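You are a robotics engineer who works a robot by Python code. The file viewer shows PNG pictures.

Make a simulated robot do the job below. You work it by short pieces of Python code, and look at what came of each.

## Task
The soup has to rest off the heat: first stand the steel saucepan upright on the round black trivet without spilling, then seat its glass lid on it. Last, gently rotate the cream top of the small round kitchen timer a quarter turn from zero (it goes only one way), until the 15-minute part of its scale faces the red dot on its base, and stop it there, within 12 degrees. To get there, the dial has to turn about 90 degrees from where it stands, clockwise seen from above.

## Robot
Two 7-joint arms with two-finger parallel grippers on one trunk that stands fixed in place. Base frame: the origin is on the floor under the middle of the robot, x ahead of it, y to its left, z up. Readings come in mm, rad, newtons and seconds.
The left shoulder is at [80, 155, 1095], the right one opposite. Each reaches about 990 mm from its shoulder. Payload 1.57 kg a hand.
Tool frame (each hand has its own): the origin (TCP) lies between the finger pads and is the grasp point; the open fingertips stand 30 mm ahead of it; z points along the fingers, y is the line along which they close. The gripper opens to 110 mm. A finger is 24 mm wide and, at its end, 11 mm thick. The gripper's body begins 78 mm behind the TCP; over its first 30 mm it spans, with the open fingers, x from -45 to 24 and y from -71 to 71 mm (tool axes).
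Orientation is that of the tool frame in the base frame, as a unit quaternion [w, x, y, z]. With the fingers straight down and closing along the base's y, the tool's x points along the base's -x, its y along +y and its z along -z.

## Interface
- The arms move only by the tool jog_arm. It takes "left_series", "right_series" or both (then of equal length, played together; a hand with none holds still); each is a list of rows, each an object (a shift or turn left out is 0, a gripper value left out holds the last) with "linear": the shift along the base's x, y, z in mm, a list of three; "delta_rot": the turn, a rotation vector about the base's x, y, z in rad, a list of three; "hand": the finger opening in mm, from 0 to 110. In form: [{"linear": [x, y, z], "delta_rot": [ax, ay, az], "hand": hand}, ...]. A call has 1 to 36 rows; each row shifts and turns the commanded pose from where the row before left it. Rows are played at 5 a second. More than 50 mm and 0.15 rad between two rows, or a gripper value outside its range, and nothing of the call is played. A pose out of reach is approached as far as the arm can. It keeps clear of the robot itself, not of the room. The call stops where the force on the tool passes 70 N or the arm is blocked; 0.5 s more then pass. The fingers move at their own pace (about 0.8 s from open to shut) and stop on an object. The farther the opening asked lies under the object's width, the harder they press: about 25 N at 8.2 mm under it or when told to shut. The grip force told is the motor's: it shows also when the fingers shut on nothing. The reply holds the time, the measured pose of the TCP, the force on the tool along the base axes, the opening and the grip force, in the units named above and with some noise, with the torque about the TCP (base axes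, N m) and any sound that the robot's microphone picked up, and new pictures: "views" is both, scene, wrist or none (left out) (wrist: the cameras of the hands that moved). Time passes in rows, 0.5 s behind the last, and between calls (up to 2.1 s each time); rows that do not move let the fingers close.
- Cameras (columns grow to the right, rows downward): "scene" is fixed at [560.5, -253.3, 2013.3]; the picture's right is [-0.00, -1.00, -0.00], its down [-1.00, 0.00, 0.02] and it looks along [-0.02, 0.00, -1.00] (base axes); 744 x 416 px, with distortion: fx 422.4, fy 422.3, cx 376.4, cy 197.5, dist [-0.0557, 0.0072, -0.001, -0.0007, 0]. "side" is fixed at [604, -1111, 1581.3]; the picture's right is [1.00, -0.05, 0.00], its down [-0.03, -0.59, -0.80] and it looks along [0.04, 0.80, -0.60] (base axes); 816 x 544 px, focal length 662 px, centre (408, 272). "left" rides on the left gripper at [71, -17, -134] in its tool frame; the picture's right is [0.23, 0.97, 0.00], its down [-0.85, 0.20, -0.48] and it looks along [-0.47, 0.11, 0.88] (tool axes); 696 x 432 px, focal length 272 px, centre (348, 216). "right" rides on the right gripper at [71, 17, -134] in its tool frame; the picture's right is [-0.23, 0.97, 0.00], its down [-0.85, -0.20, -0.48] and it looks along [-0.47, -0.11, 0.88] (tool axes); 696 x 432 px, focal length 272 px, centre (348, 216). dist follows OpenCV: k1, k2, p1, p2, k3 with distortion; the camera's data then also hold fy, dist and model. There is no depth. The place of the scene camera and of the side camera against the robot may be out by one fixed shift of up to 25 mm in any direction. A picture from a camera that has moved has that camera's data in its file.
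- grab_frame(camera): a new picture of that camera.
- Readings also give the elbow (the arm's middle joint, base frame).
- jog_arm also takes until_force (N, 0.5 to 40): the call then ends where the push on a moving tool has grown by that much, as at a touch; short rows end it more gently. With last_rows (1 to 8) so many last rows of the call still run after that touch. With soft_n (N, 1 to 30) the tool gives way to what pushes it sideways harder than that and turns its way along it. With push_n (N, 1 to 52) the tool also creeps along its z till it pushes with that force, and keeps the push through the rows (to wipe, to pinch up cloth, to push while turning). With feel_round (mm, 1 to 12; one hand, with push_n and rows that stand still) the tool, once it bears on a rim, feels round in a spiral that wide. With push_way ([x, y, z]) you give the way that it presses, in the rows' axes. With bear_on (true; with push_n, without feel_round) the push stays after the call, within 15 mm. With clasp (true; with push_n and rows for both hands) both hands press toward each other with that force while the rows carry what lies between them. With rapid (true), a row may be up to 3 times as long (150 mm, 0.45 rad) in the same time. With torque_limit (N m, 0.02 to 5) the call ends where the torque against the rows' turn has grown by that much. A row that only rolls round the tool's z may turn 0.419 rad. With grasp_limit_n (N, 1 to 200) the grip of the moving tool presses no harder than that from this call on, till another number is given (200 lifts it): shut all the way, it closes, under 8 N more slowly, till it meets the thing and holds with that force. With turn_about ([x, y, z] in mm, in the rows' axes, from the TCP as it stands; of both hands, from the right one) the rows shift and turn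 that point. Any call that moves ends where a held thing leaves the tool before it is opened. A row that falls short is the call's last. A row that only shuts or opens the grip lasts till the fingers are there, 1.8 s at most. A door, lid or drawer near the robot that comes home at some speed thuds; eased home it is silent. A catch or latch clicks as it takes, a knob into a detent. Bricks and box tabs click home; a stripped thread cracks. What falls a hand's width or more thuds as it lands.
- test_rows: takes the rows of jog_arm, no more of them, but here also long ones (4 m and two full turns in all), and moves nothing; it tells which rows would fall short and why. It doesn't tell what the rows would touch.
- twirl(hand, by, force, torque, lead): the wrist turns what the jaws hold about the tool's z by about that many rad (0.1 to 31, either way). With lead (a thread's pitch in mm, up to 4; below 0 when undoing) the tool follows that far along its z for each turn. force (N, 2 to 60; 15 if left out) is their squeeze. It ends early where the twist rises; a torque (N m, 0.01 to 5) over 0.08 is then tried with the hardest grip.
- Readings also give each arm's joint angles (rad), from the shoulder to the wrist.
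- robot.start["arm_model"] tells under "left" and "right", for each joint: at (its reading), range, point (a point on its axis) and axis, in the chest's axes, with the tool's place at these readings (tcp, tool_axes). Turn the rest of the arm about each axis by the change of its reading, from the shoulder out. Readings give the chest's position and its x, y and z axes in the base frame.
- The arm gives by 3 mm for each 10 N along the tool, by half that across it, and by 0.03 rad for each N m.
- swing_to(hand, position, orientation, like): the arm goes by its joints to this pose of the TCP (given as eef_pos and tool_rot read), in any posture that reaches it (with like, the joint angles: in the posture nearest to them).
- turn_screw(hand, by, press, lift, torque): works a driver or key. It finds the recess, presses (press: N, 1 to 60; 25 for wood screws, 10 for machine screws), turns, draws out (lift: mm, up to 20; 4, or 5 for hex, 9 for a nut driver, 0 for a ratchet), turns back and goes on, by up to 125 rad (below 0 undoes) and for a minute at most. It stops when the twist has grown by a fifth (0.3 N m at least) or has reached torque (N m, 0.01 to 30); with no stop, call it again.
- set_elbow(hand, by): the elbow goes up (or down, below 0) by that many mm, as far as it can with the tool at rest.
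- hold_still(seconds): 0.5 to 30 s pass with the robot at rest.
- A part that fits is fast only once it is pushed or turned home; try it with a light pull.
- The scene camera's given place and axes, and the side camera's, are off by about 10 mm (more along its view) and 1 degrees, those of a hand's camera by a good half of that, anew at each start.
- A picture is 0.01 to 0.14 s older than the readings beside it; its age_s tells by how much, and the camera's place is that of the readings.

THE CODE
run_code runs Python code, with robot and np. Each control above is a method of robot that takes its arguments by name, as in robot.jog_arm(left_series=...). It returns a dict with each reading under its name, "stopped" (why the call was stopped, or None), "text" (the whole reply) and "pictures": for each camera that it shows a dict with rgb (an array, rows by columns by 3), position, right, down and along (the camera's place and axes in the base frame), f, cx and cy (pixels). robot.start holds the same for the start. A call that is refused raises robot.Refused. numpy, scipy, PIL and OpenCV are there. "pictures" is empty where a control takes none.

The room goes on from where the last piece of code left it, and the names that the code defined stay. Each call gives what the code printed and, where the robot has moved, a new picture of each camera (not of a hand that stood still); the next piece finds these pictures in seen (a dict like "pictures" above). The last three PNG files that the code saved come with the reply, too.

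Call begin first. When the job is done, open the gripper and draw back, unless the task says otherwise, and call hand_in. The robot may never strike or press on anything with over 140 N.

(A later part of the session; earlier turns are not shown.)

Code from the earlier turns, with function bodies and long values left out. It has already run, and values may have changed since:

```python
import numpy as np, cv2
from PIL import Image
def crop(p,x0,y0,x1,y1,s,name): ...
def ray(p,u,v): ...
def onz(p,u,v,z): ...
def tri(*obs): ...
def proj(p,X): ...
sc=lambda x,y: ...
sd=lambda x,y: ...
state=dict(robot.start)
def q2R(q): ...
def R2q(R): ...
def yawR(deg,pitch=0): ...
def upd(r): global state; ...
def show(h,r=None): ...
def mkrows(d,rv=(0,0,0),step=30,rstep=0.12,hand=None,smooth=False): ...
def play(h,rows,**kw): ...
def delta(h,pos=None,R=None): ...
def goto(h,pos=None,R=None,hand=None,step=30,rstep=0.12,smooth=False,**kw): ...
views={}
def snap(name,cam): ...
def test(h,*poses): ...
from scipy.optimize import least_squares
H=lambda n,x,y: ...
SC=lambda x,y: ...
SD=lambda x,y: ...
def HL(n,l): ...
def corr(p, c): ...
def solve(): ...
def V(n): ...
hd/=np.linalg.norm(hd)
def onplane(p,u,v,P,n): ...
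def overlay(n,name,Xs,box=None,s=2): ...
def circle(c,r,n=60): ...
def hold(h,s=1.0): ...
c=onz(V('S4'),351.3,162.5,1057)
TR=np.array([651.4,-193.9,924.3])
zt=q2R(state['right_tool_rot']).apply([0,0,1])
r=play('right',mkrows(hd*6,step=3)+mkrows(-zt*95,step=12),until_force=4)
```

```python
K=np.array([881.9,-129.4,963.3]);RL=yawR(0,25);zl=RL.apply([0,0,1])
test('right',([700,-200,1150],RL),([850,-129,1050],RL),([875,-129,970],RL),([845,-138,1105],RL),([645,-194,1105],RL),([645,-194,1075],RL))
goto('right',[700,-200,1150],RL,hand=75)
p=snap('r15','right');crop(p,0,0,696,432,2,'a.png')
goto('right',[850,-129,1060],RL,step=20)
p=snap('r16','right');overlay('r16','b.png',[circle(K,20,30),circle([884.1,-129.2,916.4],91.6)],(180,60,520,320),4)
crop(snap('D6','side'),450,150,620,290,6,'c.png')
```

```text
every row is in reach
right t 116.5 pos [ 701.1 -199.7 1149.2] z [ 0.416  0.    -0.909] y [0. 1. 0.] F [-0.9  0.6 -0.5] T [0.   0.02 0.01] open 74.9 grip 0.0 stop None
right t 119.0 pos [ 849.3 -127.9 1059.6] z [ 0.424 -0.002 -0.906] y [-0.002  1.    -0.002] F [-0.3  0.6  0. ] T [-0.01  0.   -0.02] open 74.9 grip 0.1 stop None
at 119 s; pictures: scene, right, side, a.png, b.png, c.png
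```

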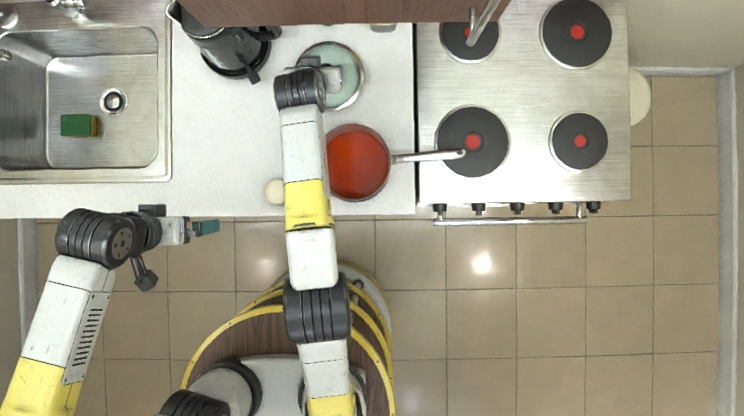

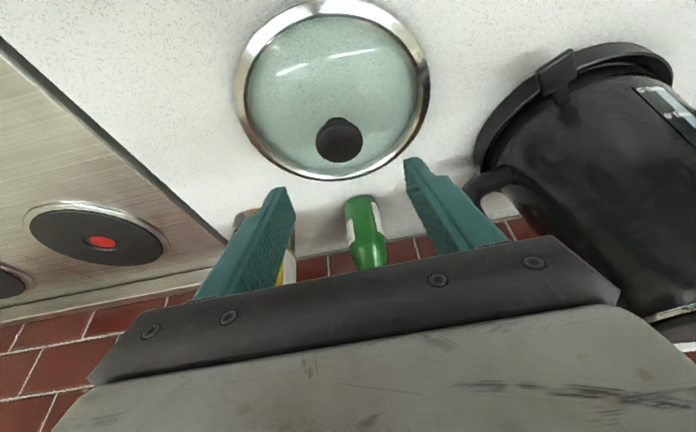

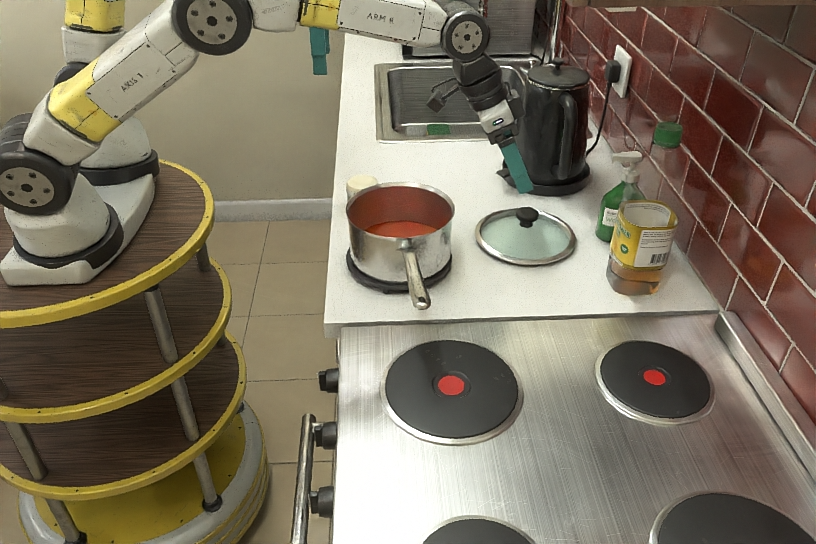

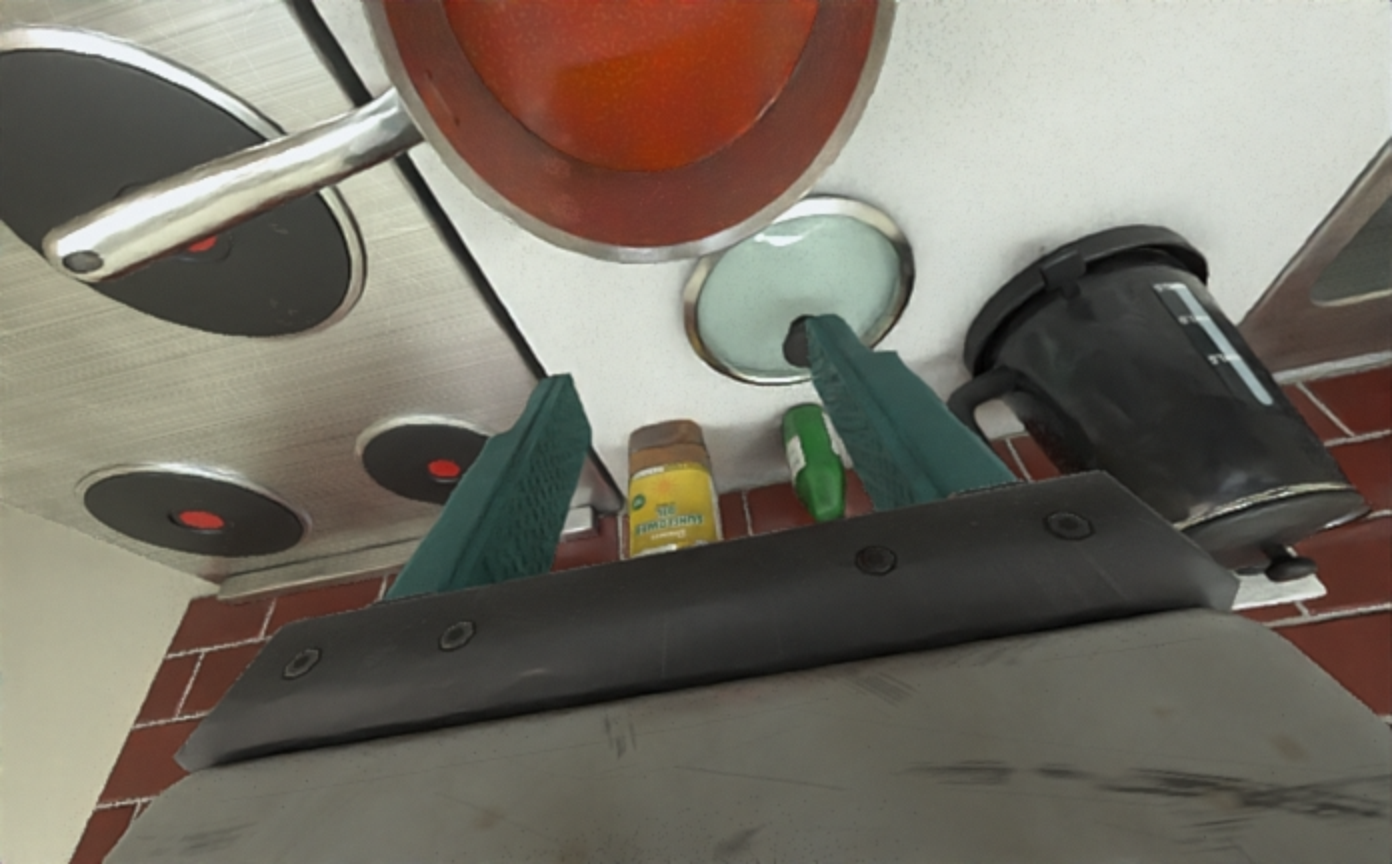

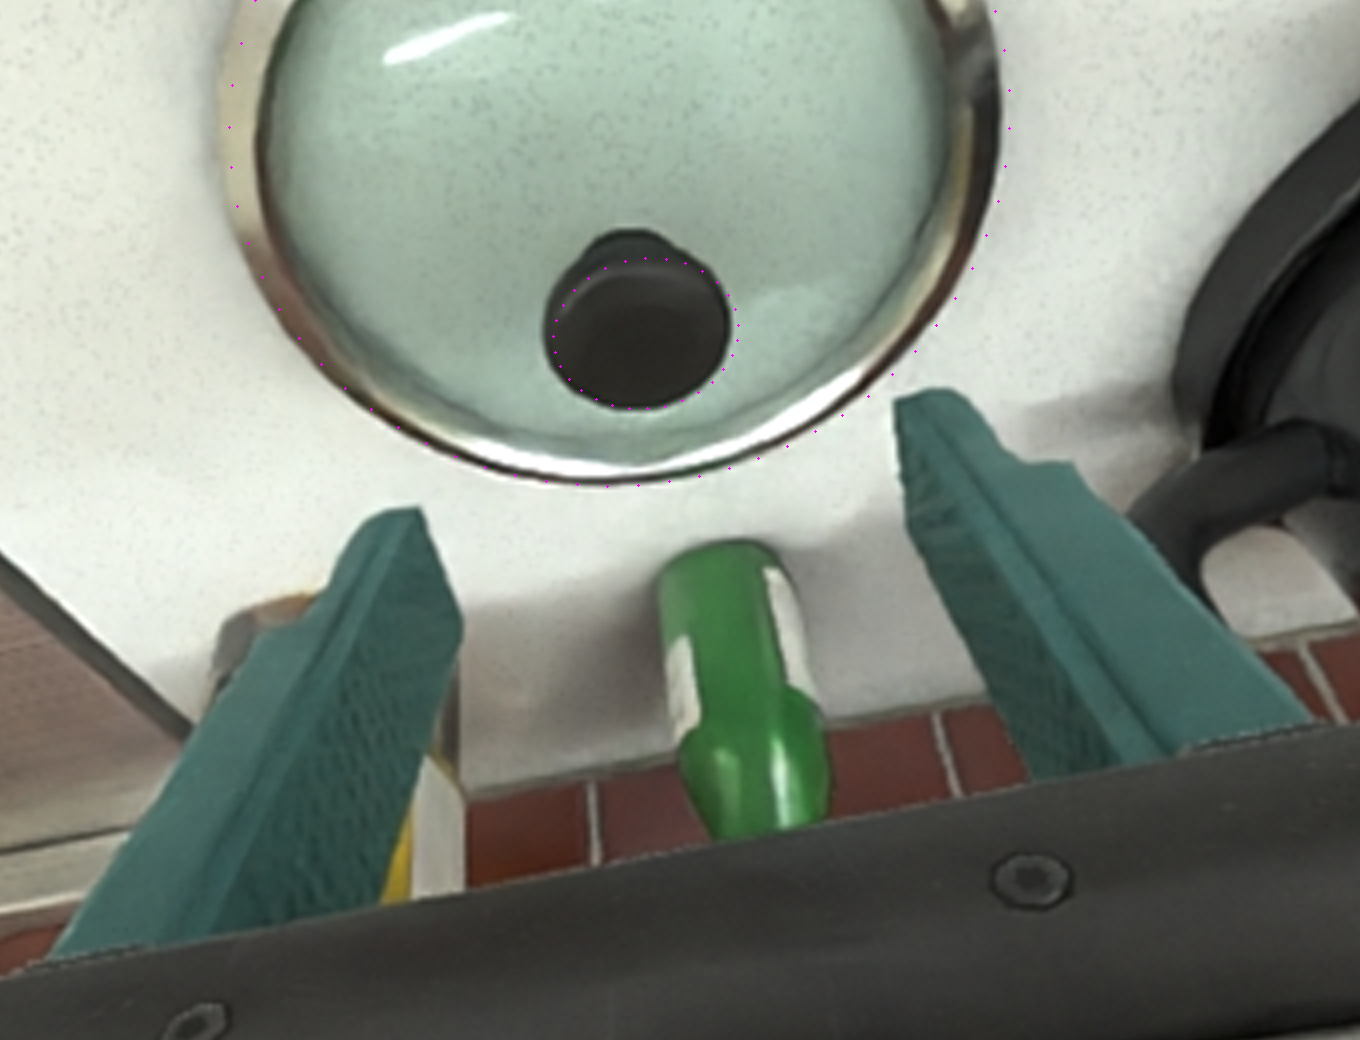

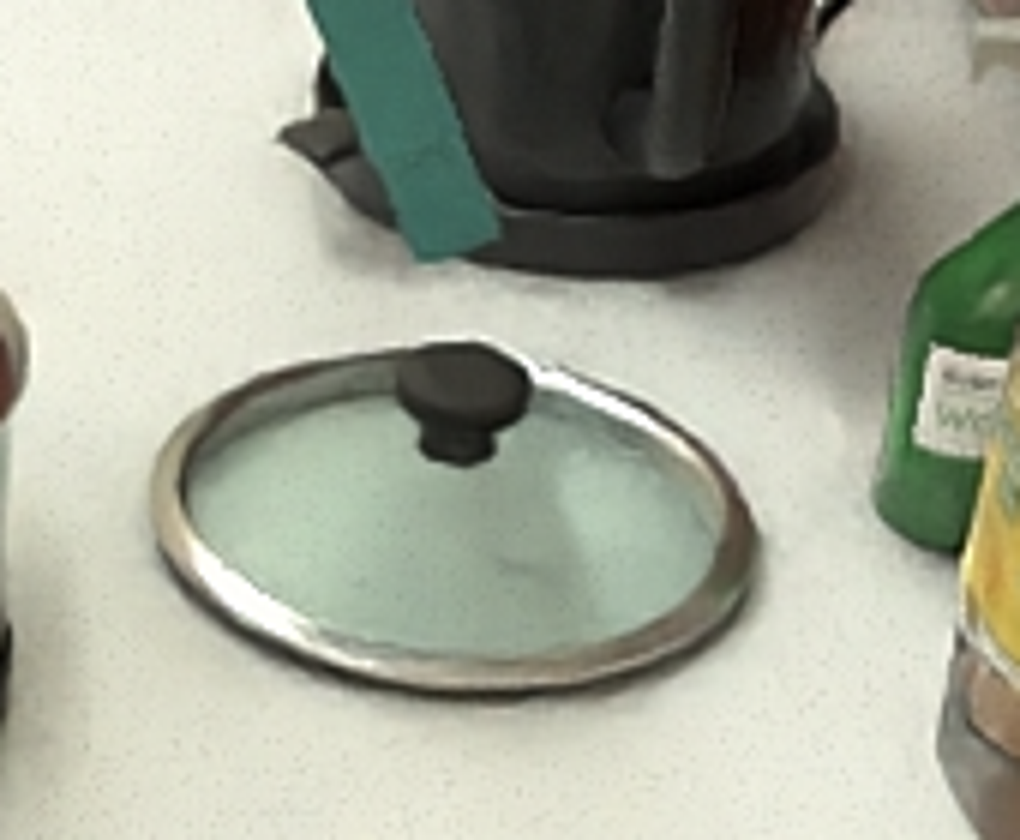

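```python
K=np.array([882,-131,963.0]);GL=np.array([882,-131,958.])-14*zl
goto('right',GL-45*zl,RL,hand=62,step=15)
r=goto('right',GL,RL,step=6,until_force=3)
hold('right',0.5)
p=snap('r17','right');overlay('r17','b.png',[circle(K,20,30),circle([884.1,-130.7,916.4],91.6)],(180,20,520,300),4)
crop(snap('D6','side'),450,150,620,290,6,'c.png')
```

```text
right t 120.2 pos [ 858.2 -130.3 1009. ] z [ 0.422 -0.004 -0.907] y [ 0.001  1.    -0.004] F [ 0.6 -0.5  0.4] T [0.06 0.01 0.01] open 62.0 grip 0.0 stop None
right t 122.7 pos [ 874.7 -131.5  972.5] z [ 0.422 -0.002 -0.907] y [ 0.     1.    -0.002] F [-0.5 -0.3  0.6] T [ 0.02 -0.01  0.01] open 62.0 grip 0.0 stop stopped in row 9 (right hand): the force on the tool changed by as much as was asked; the commanded pose now lies on the row's line, as far along as the tool got
right t 123.2 pos [ 874.8 -131.5  972.5] z [ 0.422 -0.004 -0.907] y [ 0.001  1.    -0.004] F [-0.3 -0.3 -0.2] T [0.03 0.   0.05] open 62.0 grip 0.2 stop None
at 123 s; pictures: scene, right, side, b.png, c.png
```

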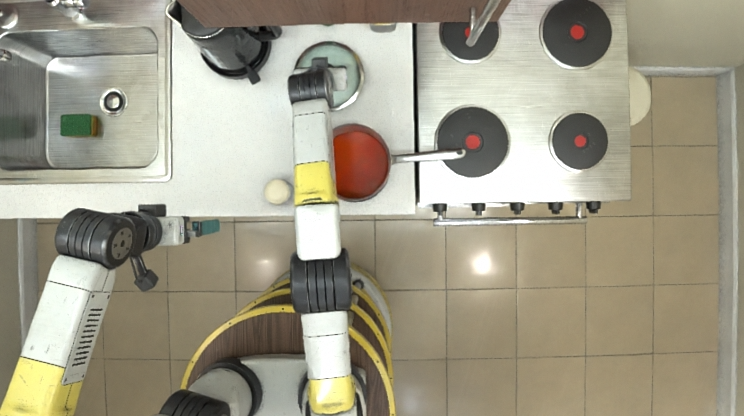

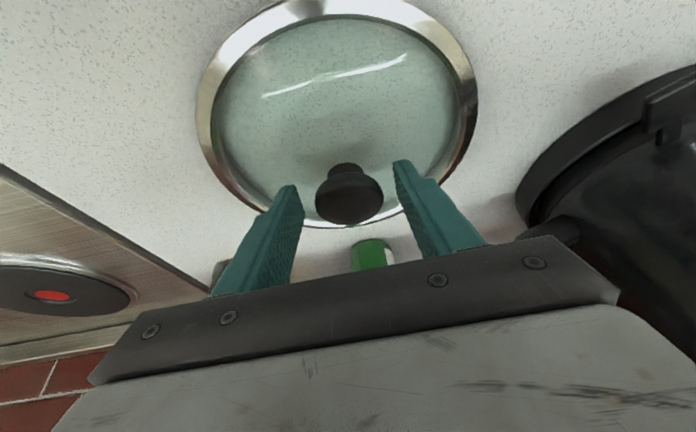

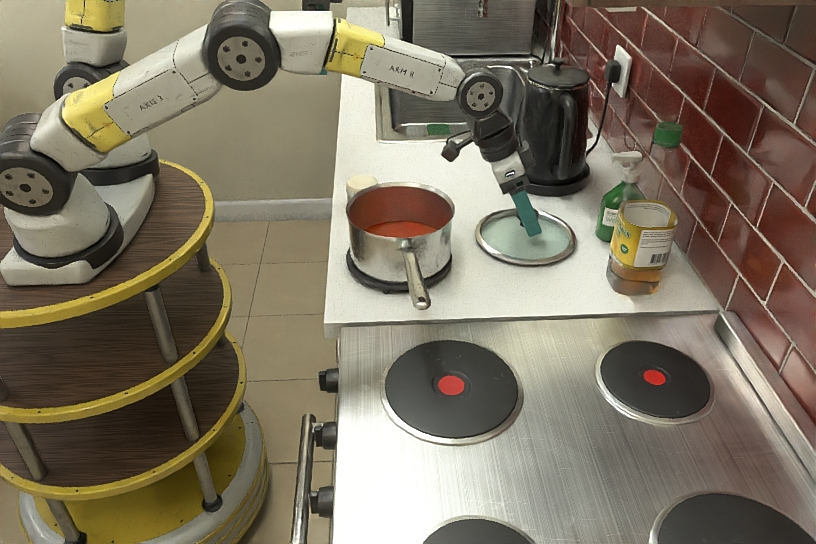

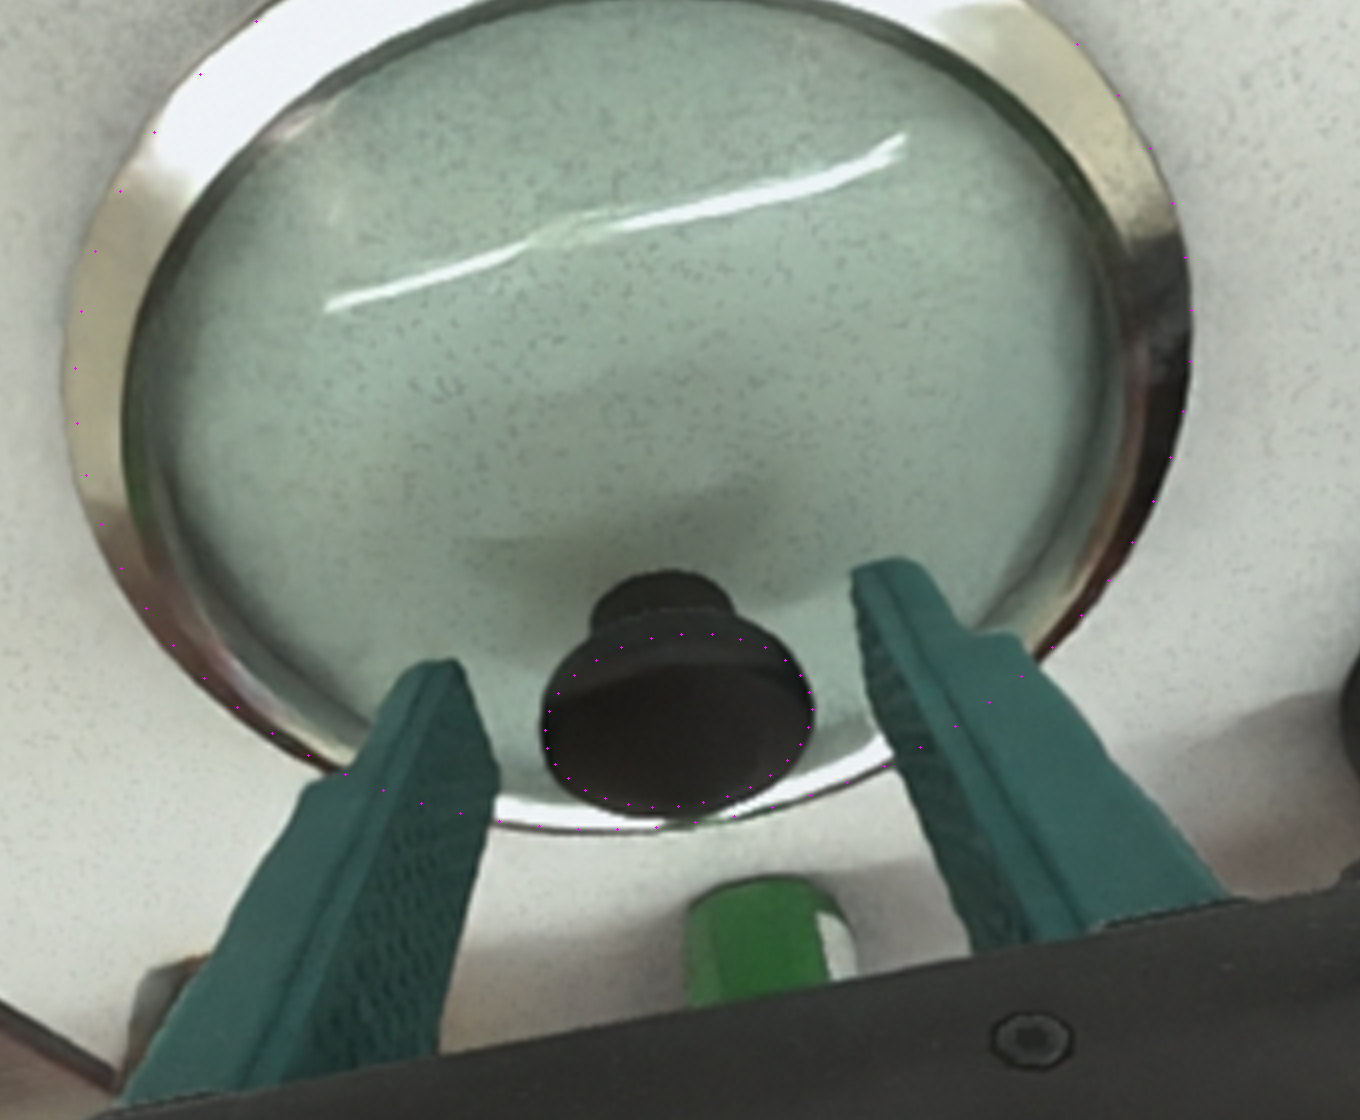

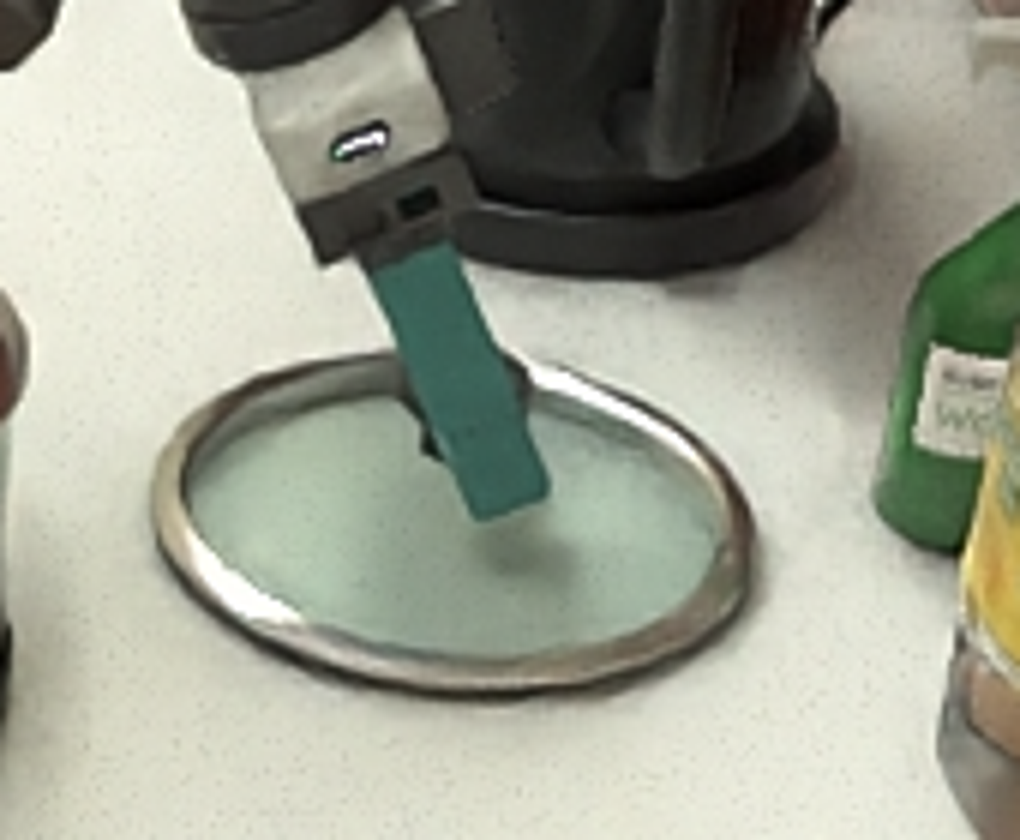

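```python
play('right',mkrows([0.5,0,3],step=1.5)+[{}]);show('right')
play('right',[{'hand':48},{'hand':0},{},{}]);show('right')
hold('right',0.5)
GLp=np.array(state['right_eef_pos']);GLR=q2R(state['right_tool_rot'])
pa=snap('r18','right')
play('right',mkrows([0,0,25],step=4,smooth=True)+[{},{},{}]);show('right');print(state.get('right_mean force'))
pb=snap('r19','right')
Image.fromarray(np.hstack([pa['rgb'][0:300,170:520],pb['rgb'][0:300,170:520]])).resize((1400,600)).save('a.png')
crop(snap('D6','side'),450,130,620,270,6,'c.png')
```

```text
right t 124.1 pos [ 875.5 -132.7  975.3] z [ 0.422 -0.004 -0.907] y [ 0.001  1.    -0.004] F [0.1 0.3 0. ] T [-0.02 -0.02 -0.02] open 62.0 grip 0.0 stop None
right t 125.7 pos [ 875.3 -132.4  975.8] z [ 0.425  0.    -0.905] y [0. 1. 0.] F [ 0.2 -0.1 -0.6] T [-0.04  0.    0.07] open 40.3 grip 24.5 stop None
right t 126.2 pos [ 875.4 -132.3  975.8] z [ 0.425  0.    -0.905] y [0. 1. 0.] F [0.  0.4 0.9] T [-0.11  0.05 -0.02] open 40.3 grip 24.9 stop None
right t 129.1 pos [ 875.3 -131.6  999.3] z [ 0.424  0.    -0.906] y [0. 1. 0.] F [-0.4 -0.8 -2.3] T [0.   0.03 0.01] open 40.3 grip 25.1 stop None
[-0.1, -0.14, -2.95]
at 129 s; pictures: scene, right, side, a.png, c.png
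```

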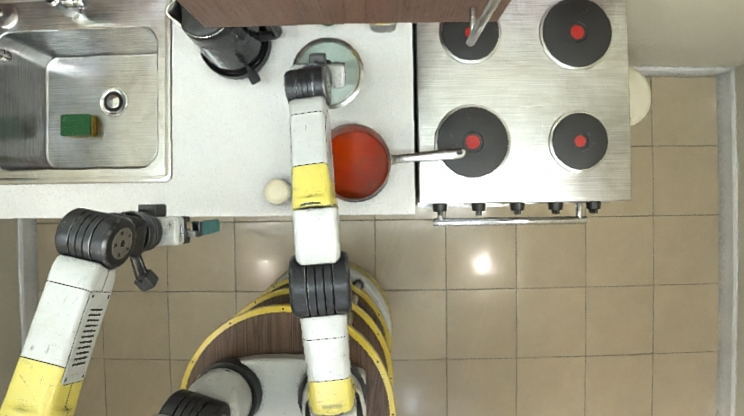

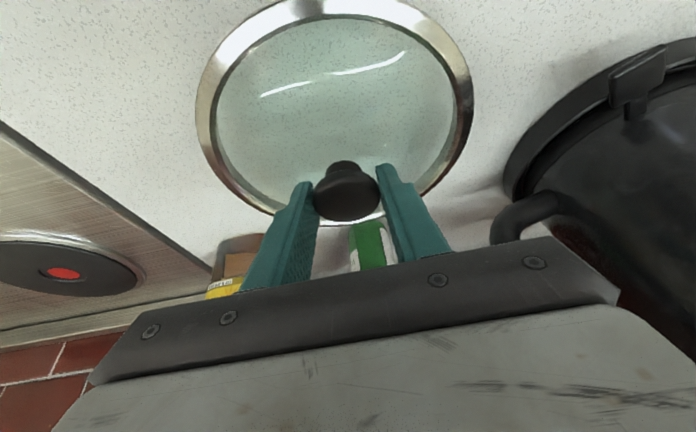

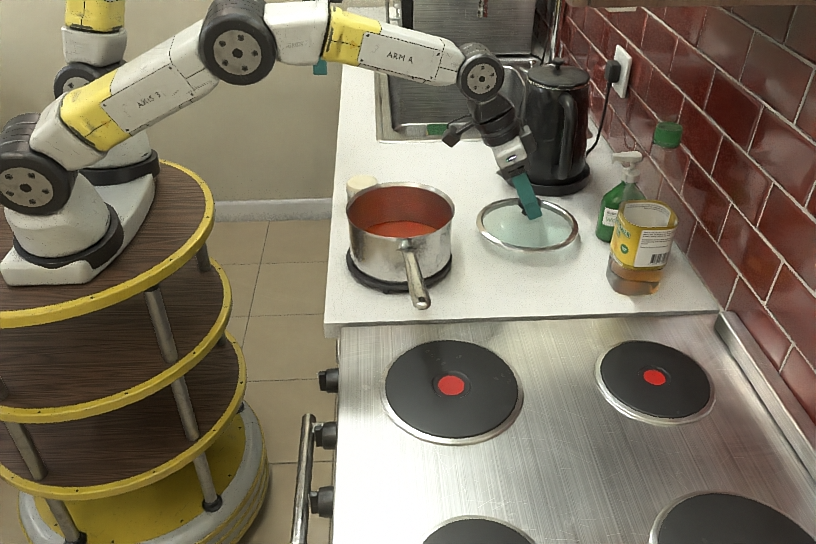

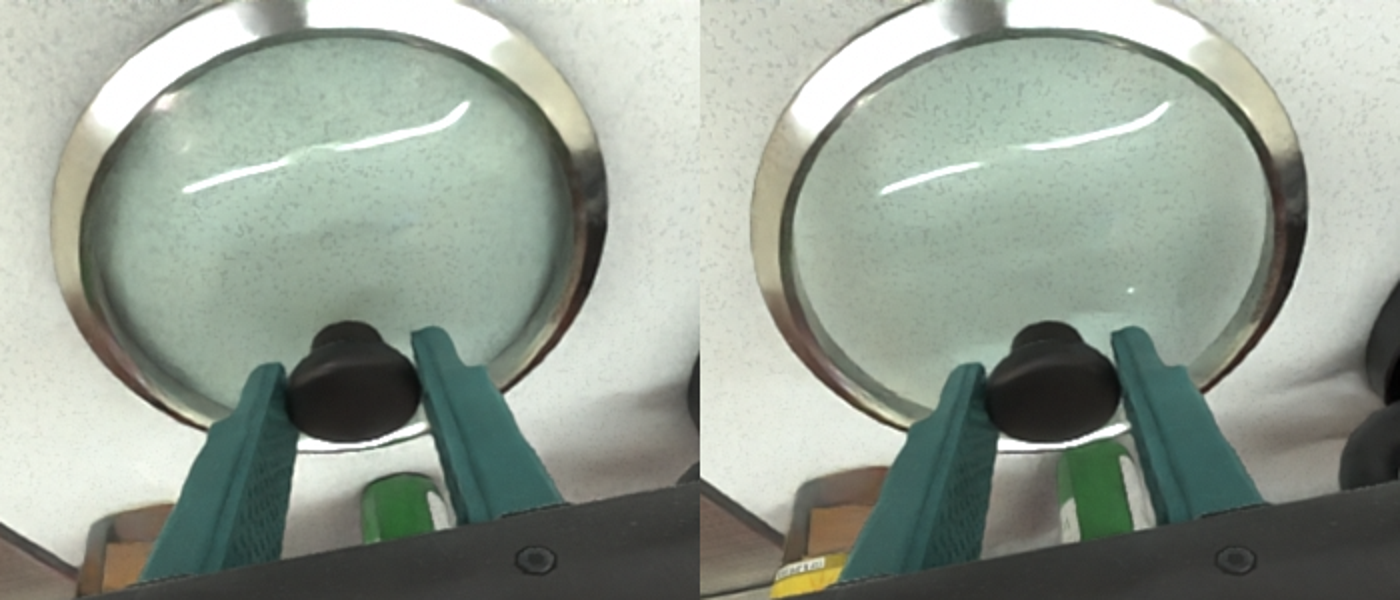

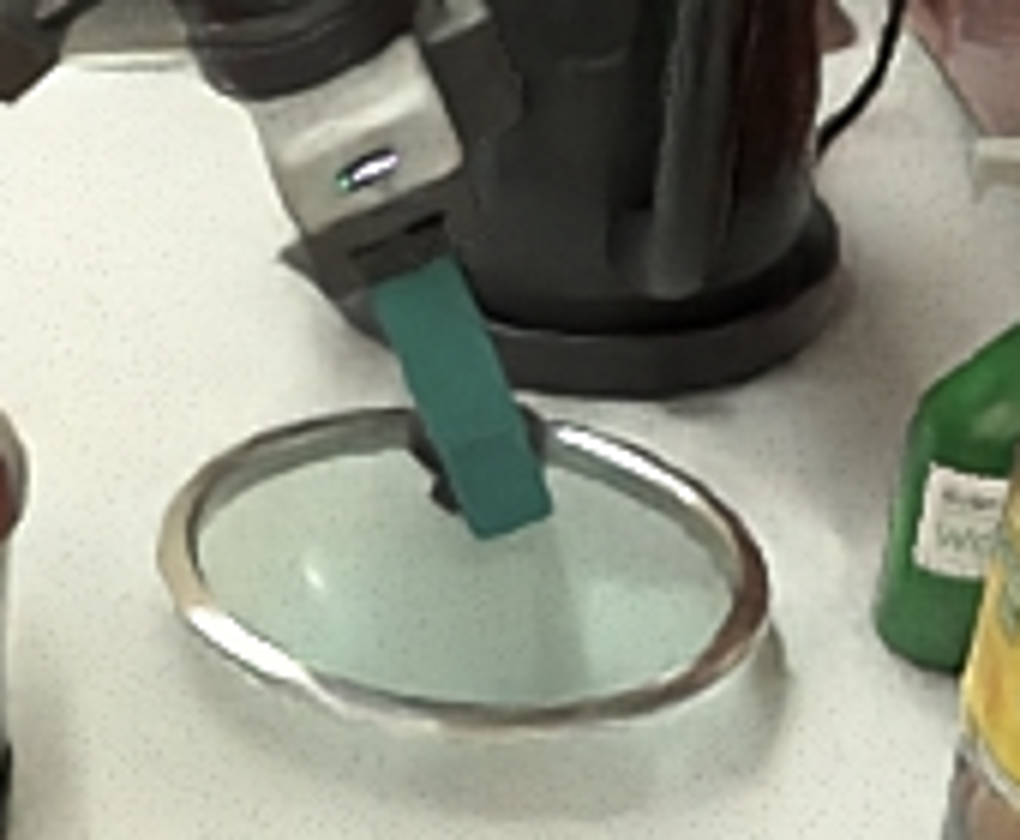

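```python
r=goto('right',[850,-136,1115],None,step=14,smooth=True)
if not r['stopped']: r=goto('right',[643.5,-194.5,1115],GLR,step=18,smooth=True)
hold('right',0.6)
def fitcirc(obs,x0,fixr=None,fixz=None):
    t=np.linspace(0,2*np.pi,361)
    def f(c):
        Q=np.stack([c[0]+c[3]*np.cos(t),c[1]+c[3]*np.sin(t),c[2]+0*t],1);e=[];cache={}
        for n,u,v in obs:
            if n not in cache:cache[n]=proj(V(n),Q)
            q=cache[n];m=(q[1:]+q[:-1])/2;j=np.argmin(((m-[u,v])**2).sum(1));d=q[j+1]-q[j];d/=np.linalg.norm(d)
            e.append(d[0]*(v-q[j][1])-d[1]*(u-q[j][0]))
        if fixr:e.append((c[3]-fixr)*3)
        if fixz:e.append((c[2]-fixz)*3)
        return e
    s=least_squares(f,x0);print(s.x.round(1),np.round(s.fun,1));return s.x
S5=lambda x,y:('S5',290+x/7,110+y/7);D5=lambda x,y:('D5',320+x/6,150+y/6)
RIM=fitcirc(HL('r14',[(546,370),(720,218),(715,505),(600,470),(830,458),(830,265),(590,265)])+HL('r15',[(362,0),(450,172),(655,262),(830,170),(895,20)])+[S5(167,365),S5(435,96),S5(445,646),S5(708,400),D5(155,355),D5(811,355)],[651,-194,1021,89])
p=snap('r20','right');overlay('r20','a.png',[circle(RIM,RIM[3])],(150,0,550,300),3)
snap('D7','side');views['D7']['cam']='side';overlay('D7','b.png',[circle(RIM,RIM[3])],(320,130,480,300),6)
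p=snap('l3','left');overlay('l3','c.png',[circle(RIM,RIM[3])],(0,20,280,300),4)
```

```text
right t 132.6 pos [ 851.6 -135.  1115.9] z [ 0.424  0.    -0.906] y [0. 1. 0.] F [ 0.8  0.3 -3.1] T [-0.03  0.05 -0.01] open 40.3 grip 24.5 stop None
right t 137.0 pos [ 641.9 -196.  1115.3] z [ 0.424  0.    -0.906] y [0. 1. 0.] F [-1.1  0.3 -2.6] T [0.01 0.02 0.02] open 40.3 grip 24.7 stop None
right t 137.6 pos [ 642.1 -195.8 1115.2] z [ 0.424  0.    -0.906] y [0. 1. 0.] F [ 0.8  0.3 -2.5] T [-0.01  0.05 -0.01] open 40.3 grip 25.5 stop None
[ 653.  -195.3 1020.8   89.6] [ 0.5 -0.2 -0.6 -0.9  1.3 -0.8  0.9 -0.4  0.7 -0.6  0.8 -0.3  0.2 -0.6
  1.5 -0.2 -0.7 -0.4]
at 138 s; pictures: scene, right, side, a.png, b.png, c.png
```

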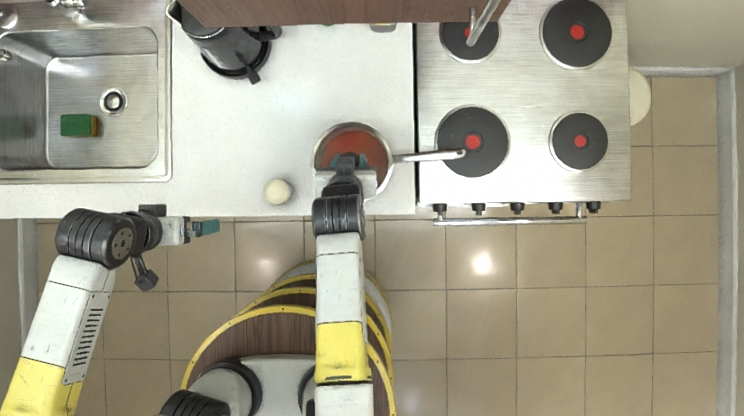

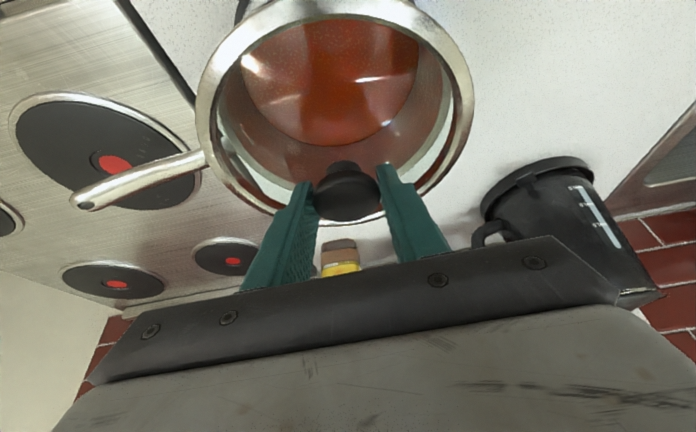

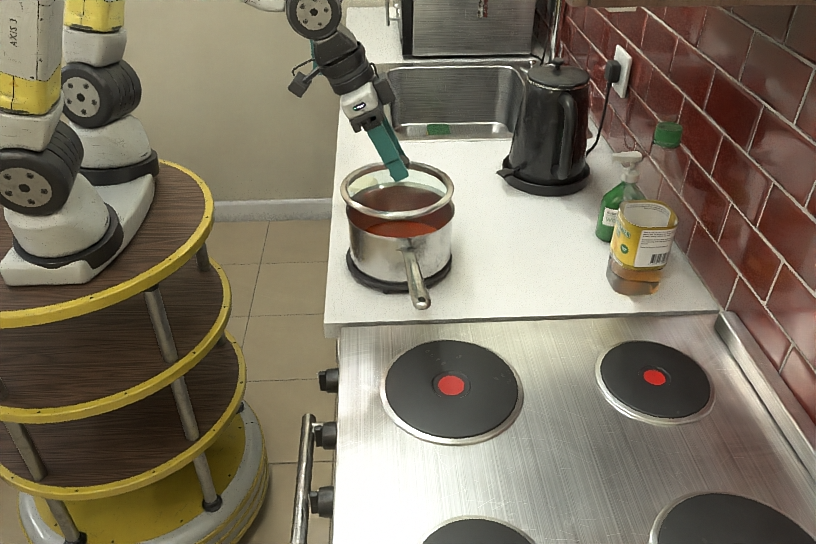

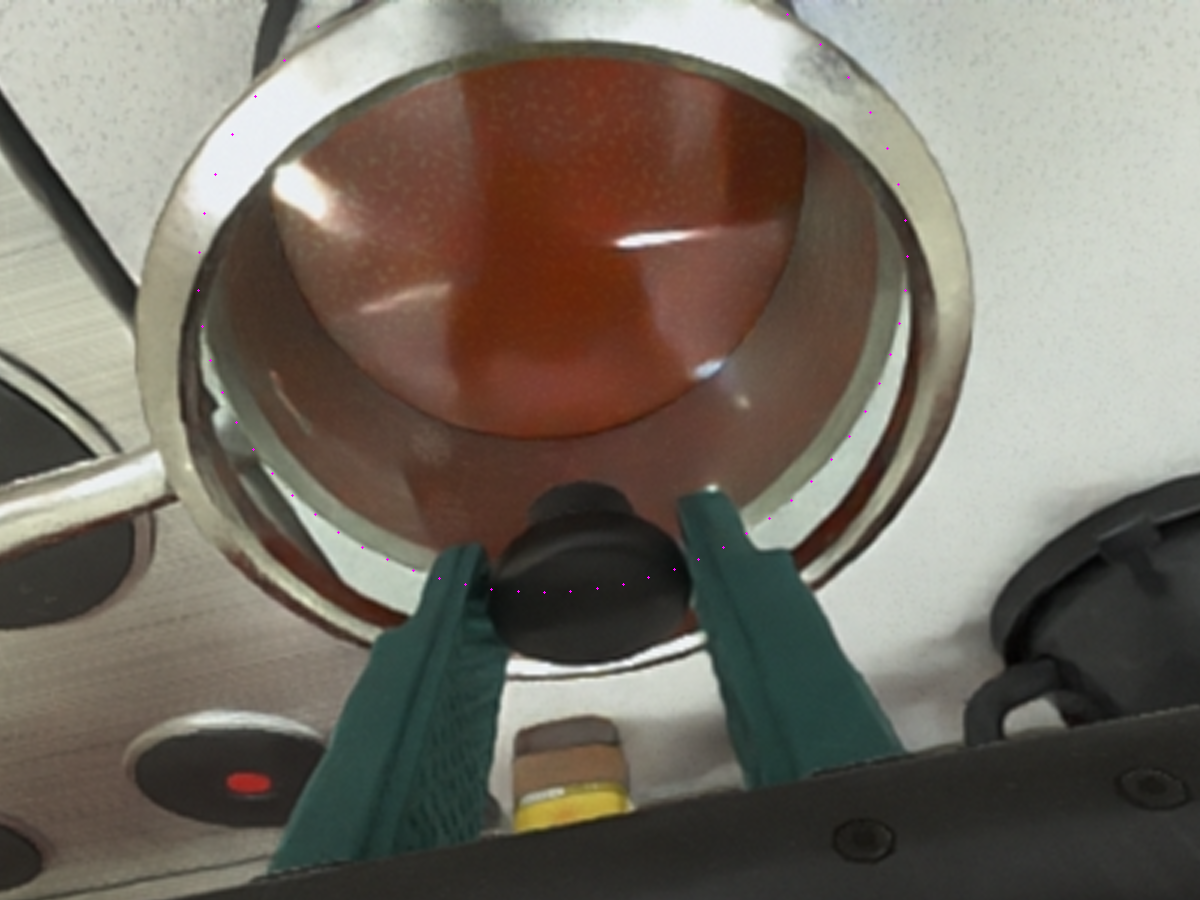

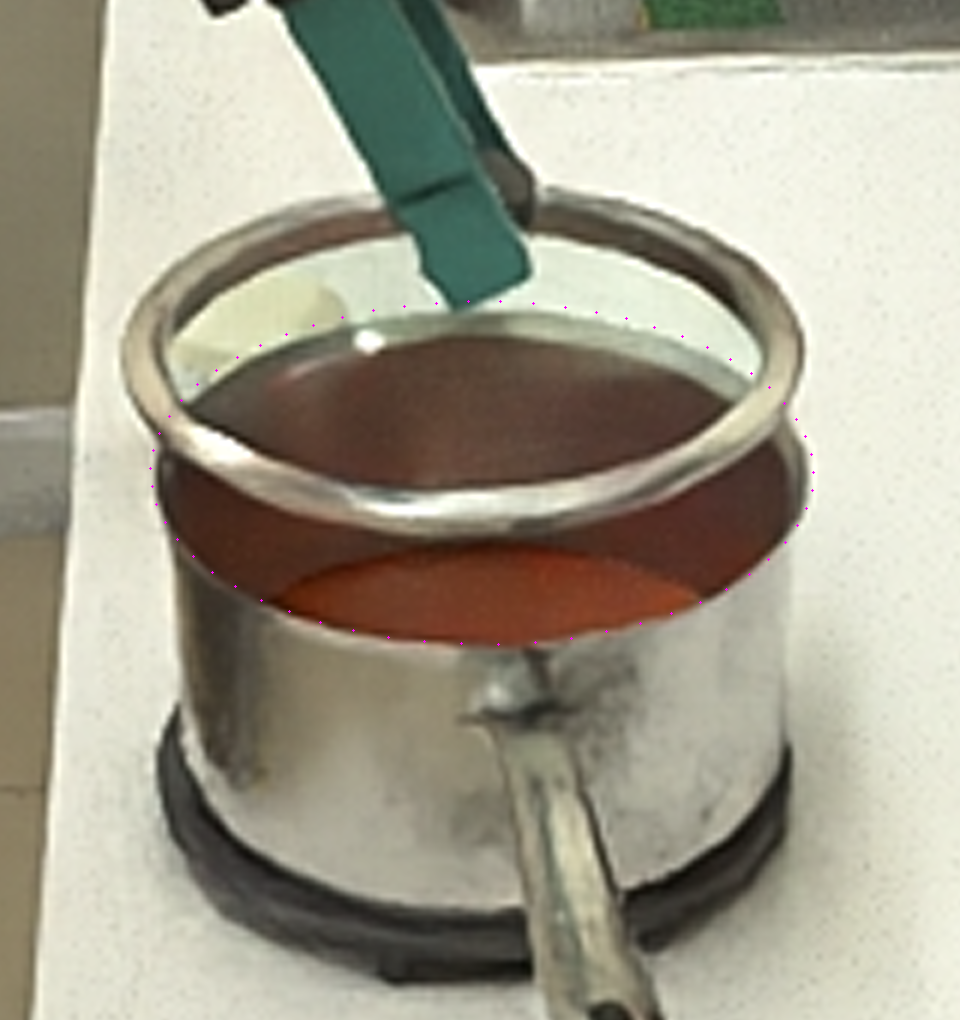

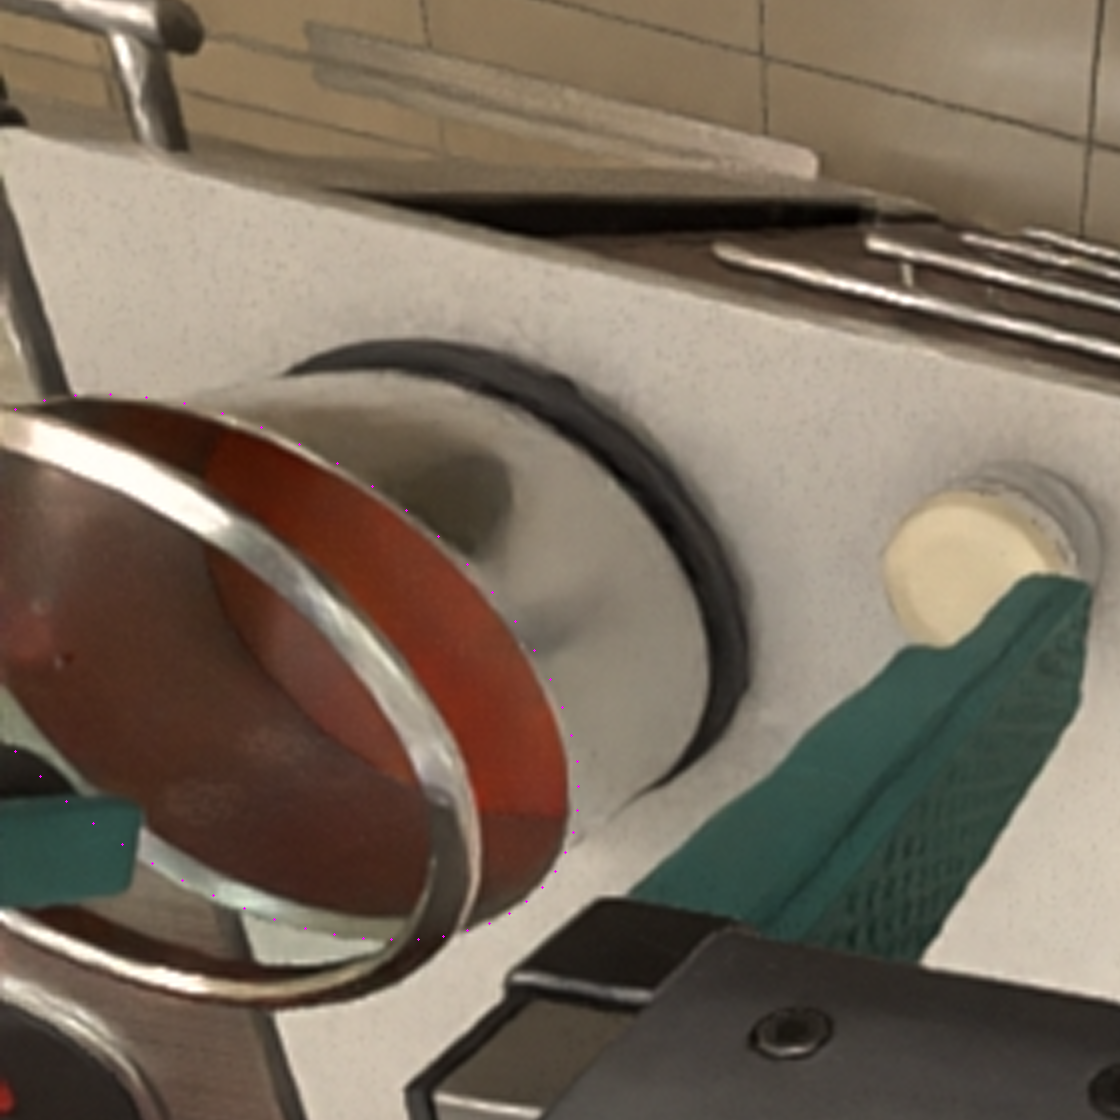

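```python
R20=lambda x,y:('r20',150+x/3,y/3);D7=lambda x,y:('D7',320+x/6,130+y/6);L3=lambda x,y:('l3',x/4,20+y/4)
LID=fitcirc([R20(135,360),R20(974,300),R20(560,680),R20(200,145),R20(900,120),R20(230,565),R20(900,512),D7(120,355),D7(805,350),D7(465,537),L3(482,860),L3(270,1007),L3(400,662),L3(100,965)],[650,-195,1056,92])
RIM2=fitcirc([R20(205,330),R20(902,270),R20(400,562),R20(790,497),R20(270,470),D7(154,475),D7(810,475),D7(480,308),L3(570,800),L3(120,396),L3(520,905),L3(360,940)],[653,-195,1021,89])
print(RIM2-LID, RIM-LID)
```

```text
[ 648.7 -197.  1060.3   90.8] [-0.5  1.5 -0.1  0.2 -0.7  0.   0.7  0.4 -0.9  3.3 -0.4 -0.  -1.4 -0.9]
[ 653.  -195.9 1020.9   88.7] [-0.1  0.2 -0.6 -0.3  0.1 -0.  -0.1 -0.7 -0.9  0.4  0.7  1. ]
[  4.24230672   1.14276567 -39.37444374  -2.12550932] [  4.29499719   1.69243476 -39.45913336  -1.25928605]
at 138 s; pictures: none, as the robot has not moved
```

```python
T0=np.array(state['right_eef_pos'])+[4.1,1.2,0]
goto('right',[T0[0],T0[1],1096],None,step=4,smooth=True,until_force=3)
for i in range(12):
    e=T0-np.array(state['right_eef_pos'])
    r=play('right',mkrows([e[0]*0.5,e[1]*0.5,-2.5],step=1.3)+[{},{},{}]);show('right')
    fz=r.get('right_mean force',r['right_ft_force']);print(fz)
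    if fz[2]>0.3:break
p=snap('r21','right');overlay('r21','a.png',[circle(RIM,RIM[3])],(150,0,550,300),3)
snap('D8','side');views['D8']['cam']='side';overlay('D8','b.png',[circle(RIM,RIM[3])],(320,130,480,300),6)
p=snap('l4','left');overlay('l4','c.png',[circle(RIM,RIM[3])],(0,20,280,300),4)
```

```text
right t 139.6 pos [ 643.5 -196.  1096.2] z [ 0.424  0.    -0.906] y [0. 1. 0.] F [-0.7  0.1 -2.1] T [-0.01  0.    0.  ] open 40.3 grip 25.3 stop None
right t 140.9 pos [ 646.8 -193.1 1093.9] z [ 0.424  0.    -0.906] y [0. 1. 0.] F [ 0.7 -0.7 -3.8] T [-0.04  0.04 -0.03] open 40.3 grip 25.1 stop None
[-0.26, 0.36, -3.1]
right t 142.2 pos [ 646.4 -195.1 1090.5] z [ 0.424  0.    -0.906] y [0. 1. 0.] F [-0.3  0.1 -2.3] T [0.01 0.04 0.01] open 40.3 grip 25.1 stop None
[0.1, -0.13, -2.98]
right t 143.3 pos [ 646.8 -194.5 1087.1] z [ 0.424  0.    -0.906] y [0. 1. 0.] F [-0.1 -0.1 -3.2] T [ 0.01 -0.02  0.  ] open 40.3 grip 25.0 stop None
[-0.21, 0.0, -3.13]
right t 144.4 pos [ 647.3 -194.2 1086.7] z [ 0.424  0.    -0.906] y [0. 1. 0.] F [-0.1 -0.7 -4.4] T [-0.01  0.02  0.02] open 40.3 grip 24.9 stop None
[-0.21, -0.04, -3.18]
right t 145.5 pos [ 648.3 -194.1 1083.5] z [ 0.424  0.    -0.906] y [0. 1. 0.] F [-0.7 -0.5 -4.1] T [ 0.    0.02 -0.01] open 40.3 grip 25.1 stop None
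[0.2, 0.2, -3.1]
right t 146.8 pos [ 645.3 -193.9 1082.1] z [ 0.424  0.    -0.906] y [0. 1. 0.] F [ 0.   0.2 -2.4] T [ 0.    0.01 -0.01] open 40.3 grip 24.9 stop None
[-0.05, 0.17, -2.75]
right t 147.9 pos [ 645.6 -194.1 1080.3] z [ 0.424  0.    -0.906] y [0. 1. 0.] F [ 0.7  0.3 -2.5] T [-0.03 -0.02 -0.01] open 40.3 grip 25.4 stop None
[0.02, -0.05, -3.15]
right t 149.0 pos [ 647.  -195.3 1080.8] z [ 0.425  0.    -0.905] y [0. 1. 0.] F [-0.7  0.1  2.7] T [-0.01  0.05 -0.02] open 40.3 grip 25.4 stop None
[-1.02, -0.02, 2.94]
at 149 s; pictures: scene, right, side, a.png, b.png, c.png
```

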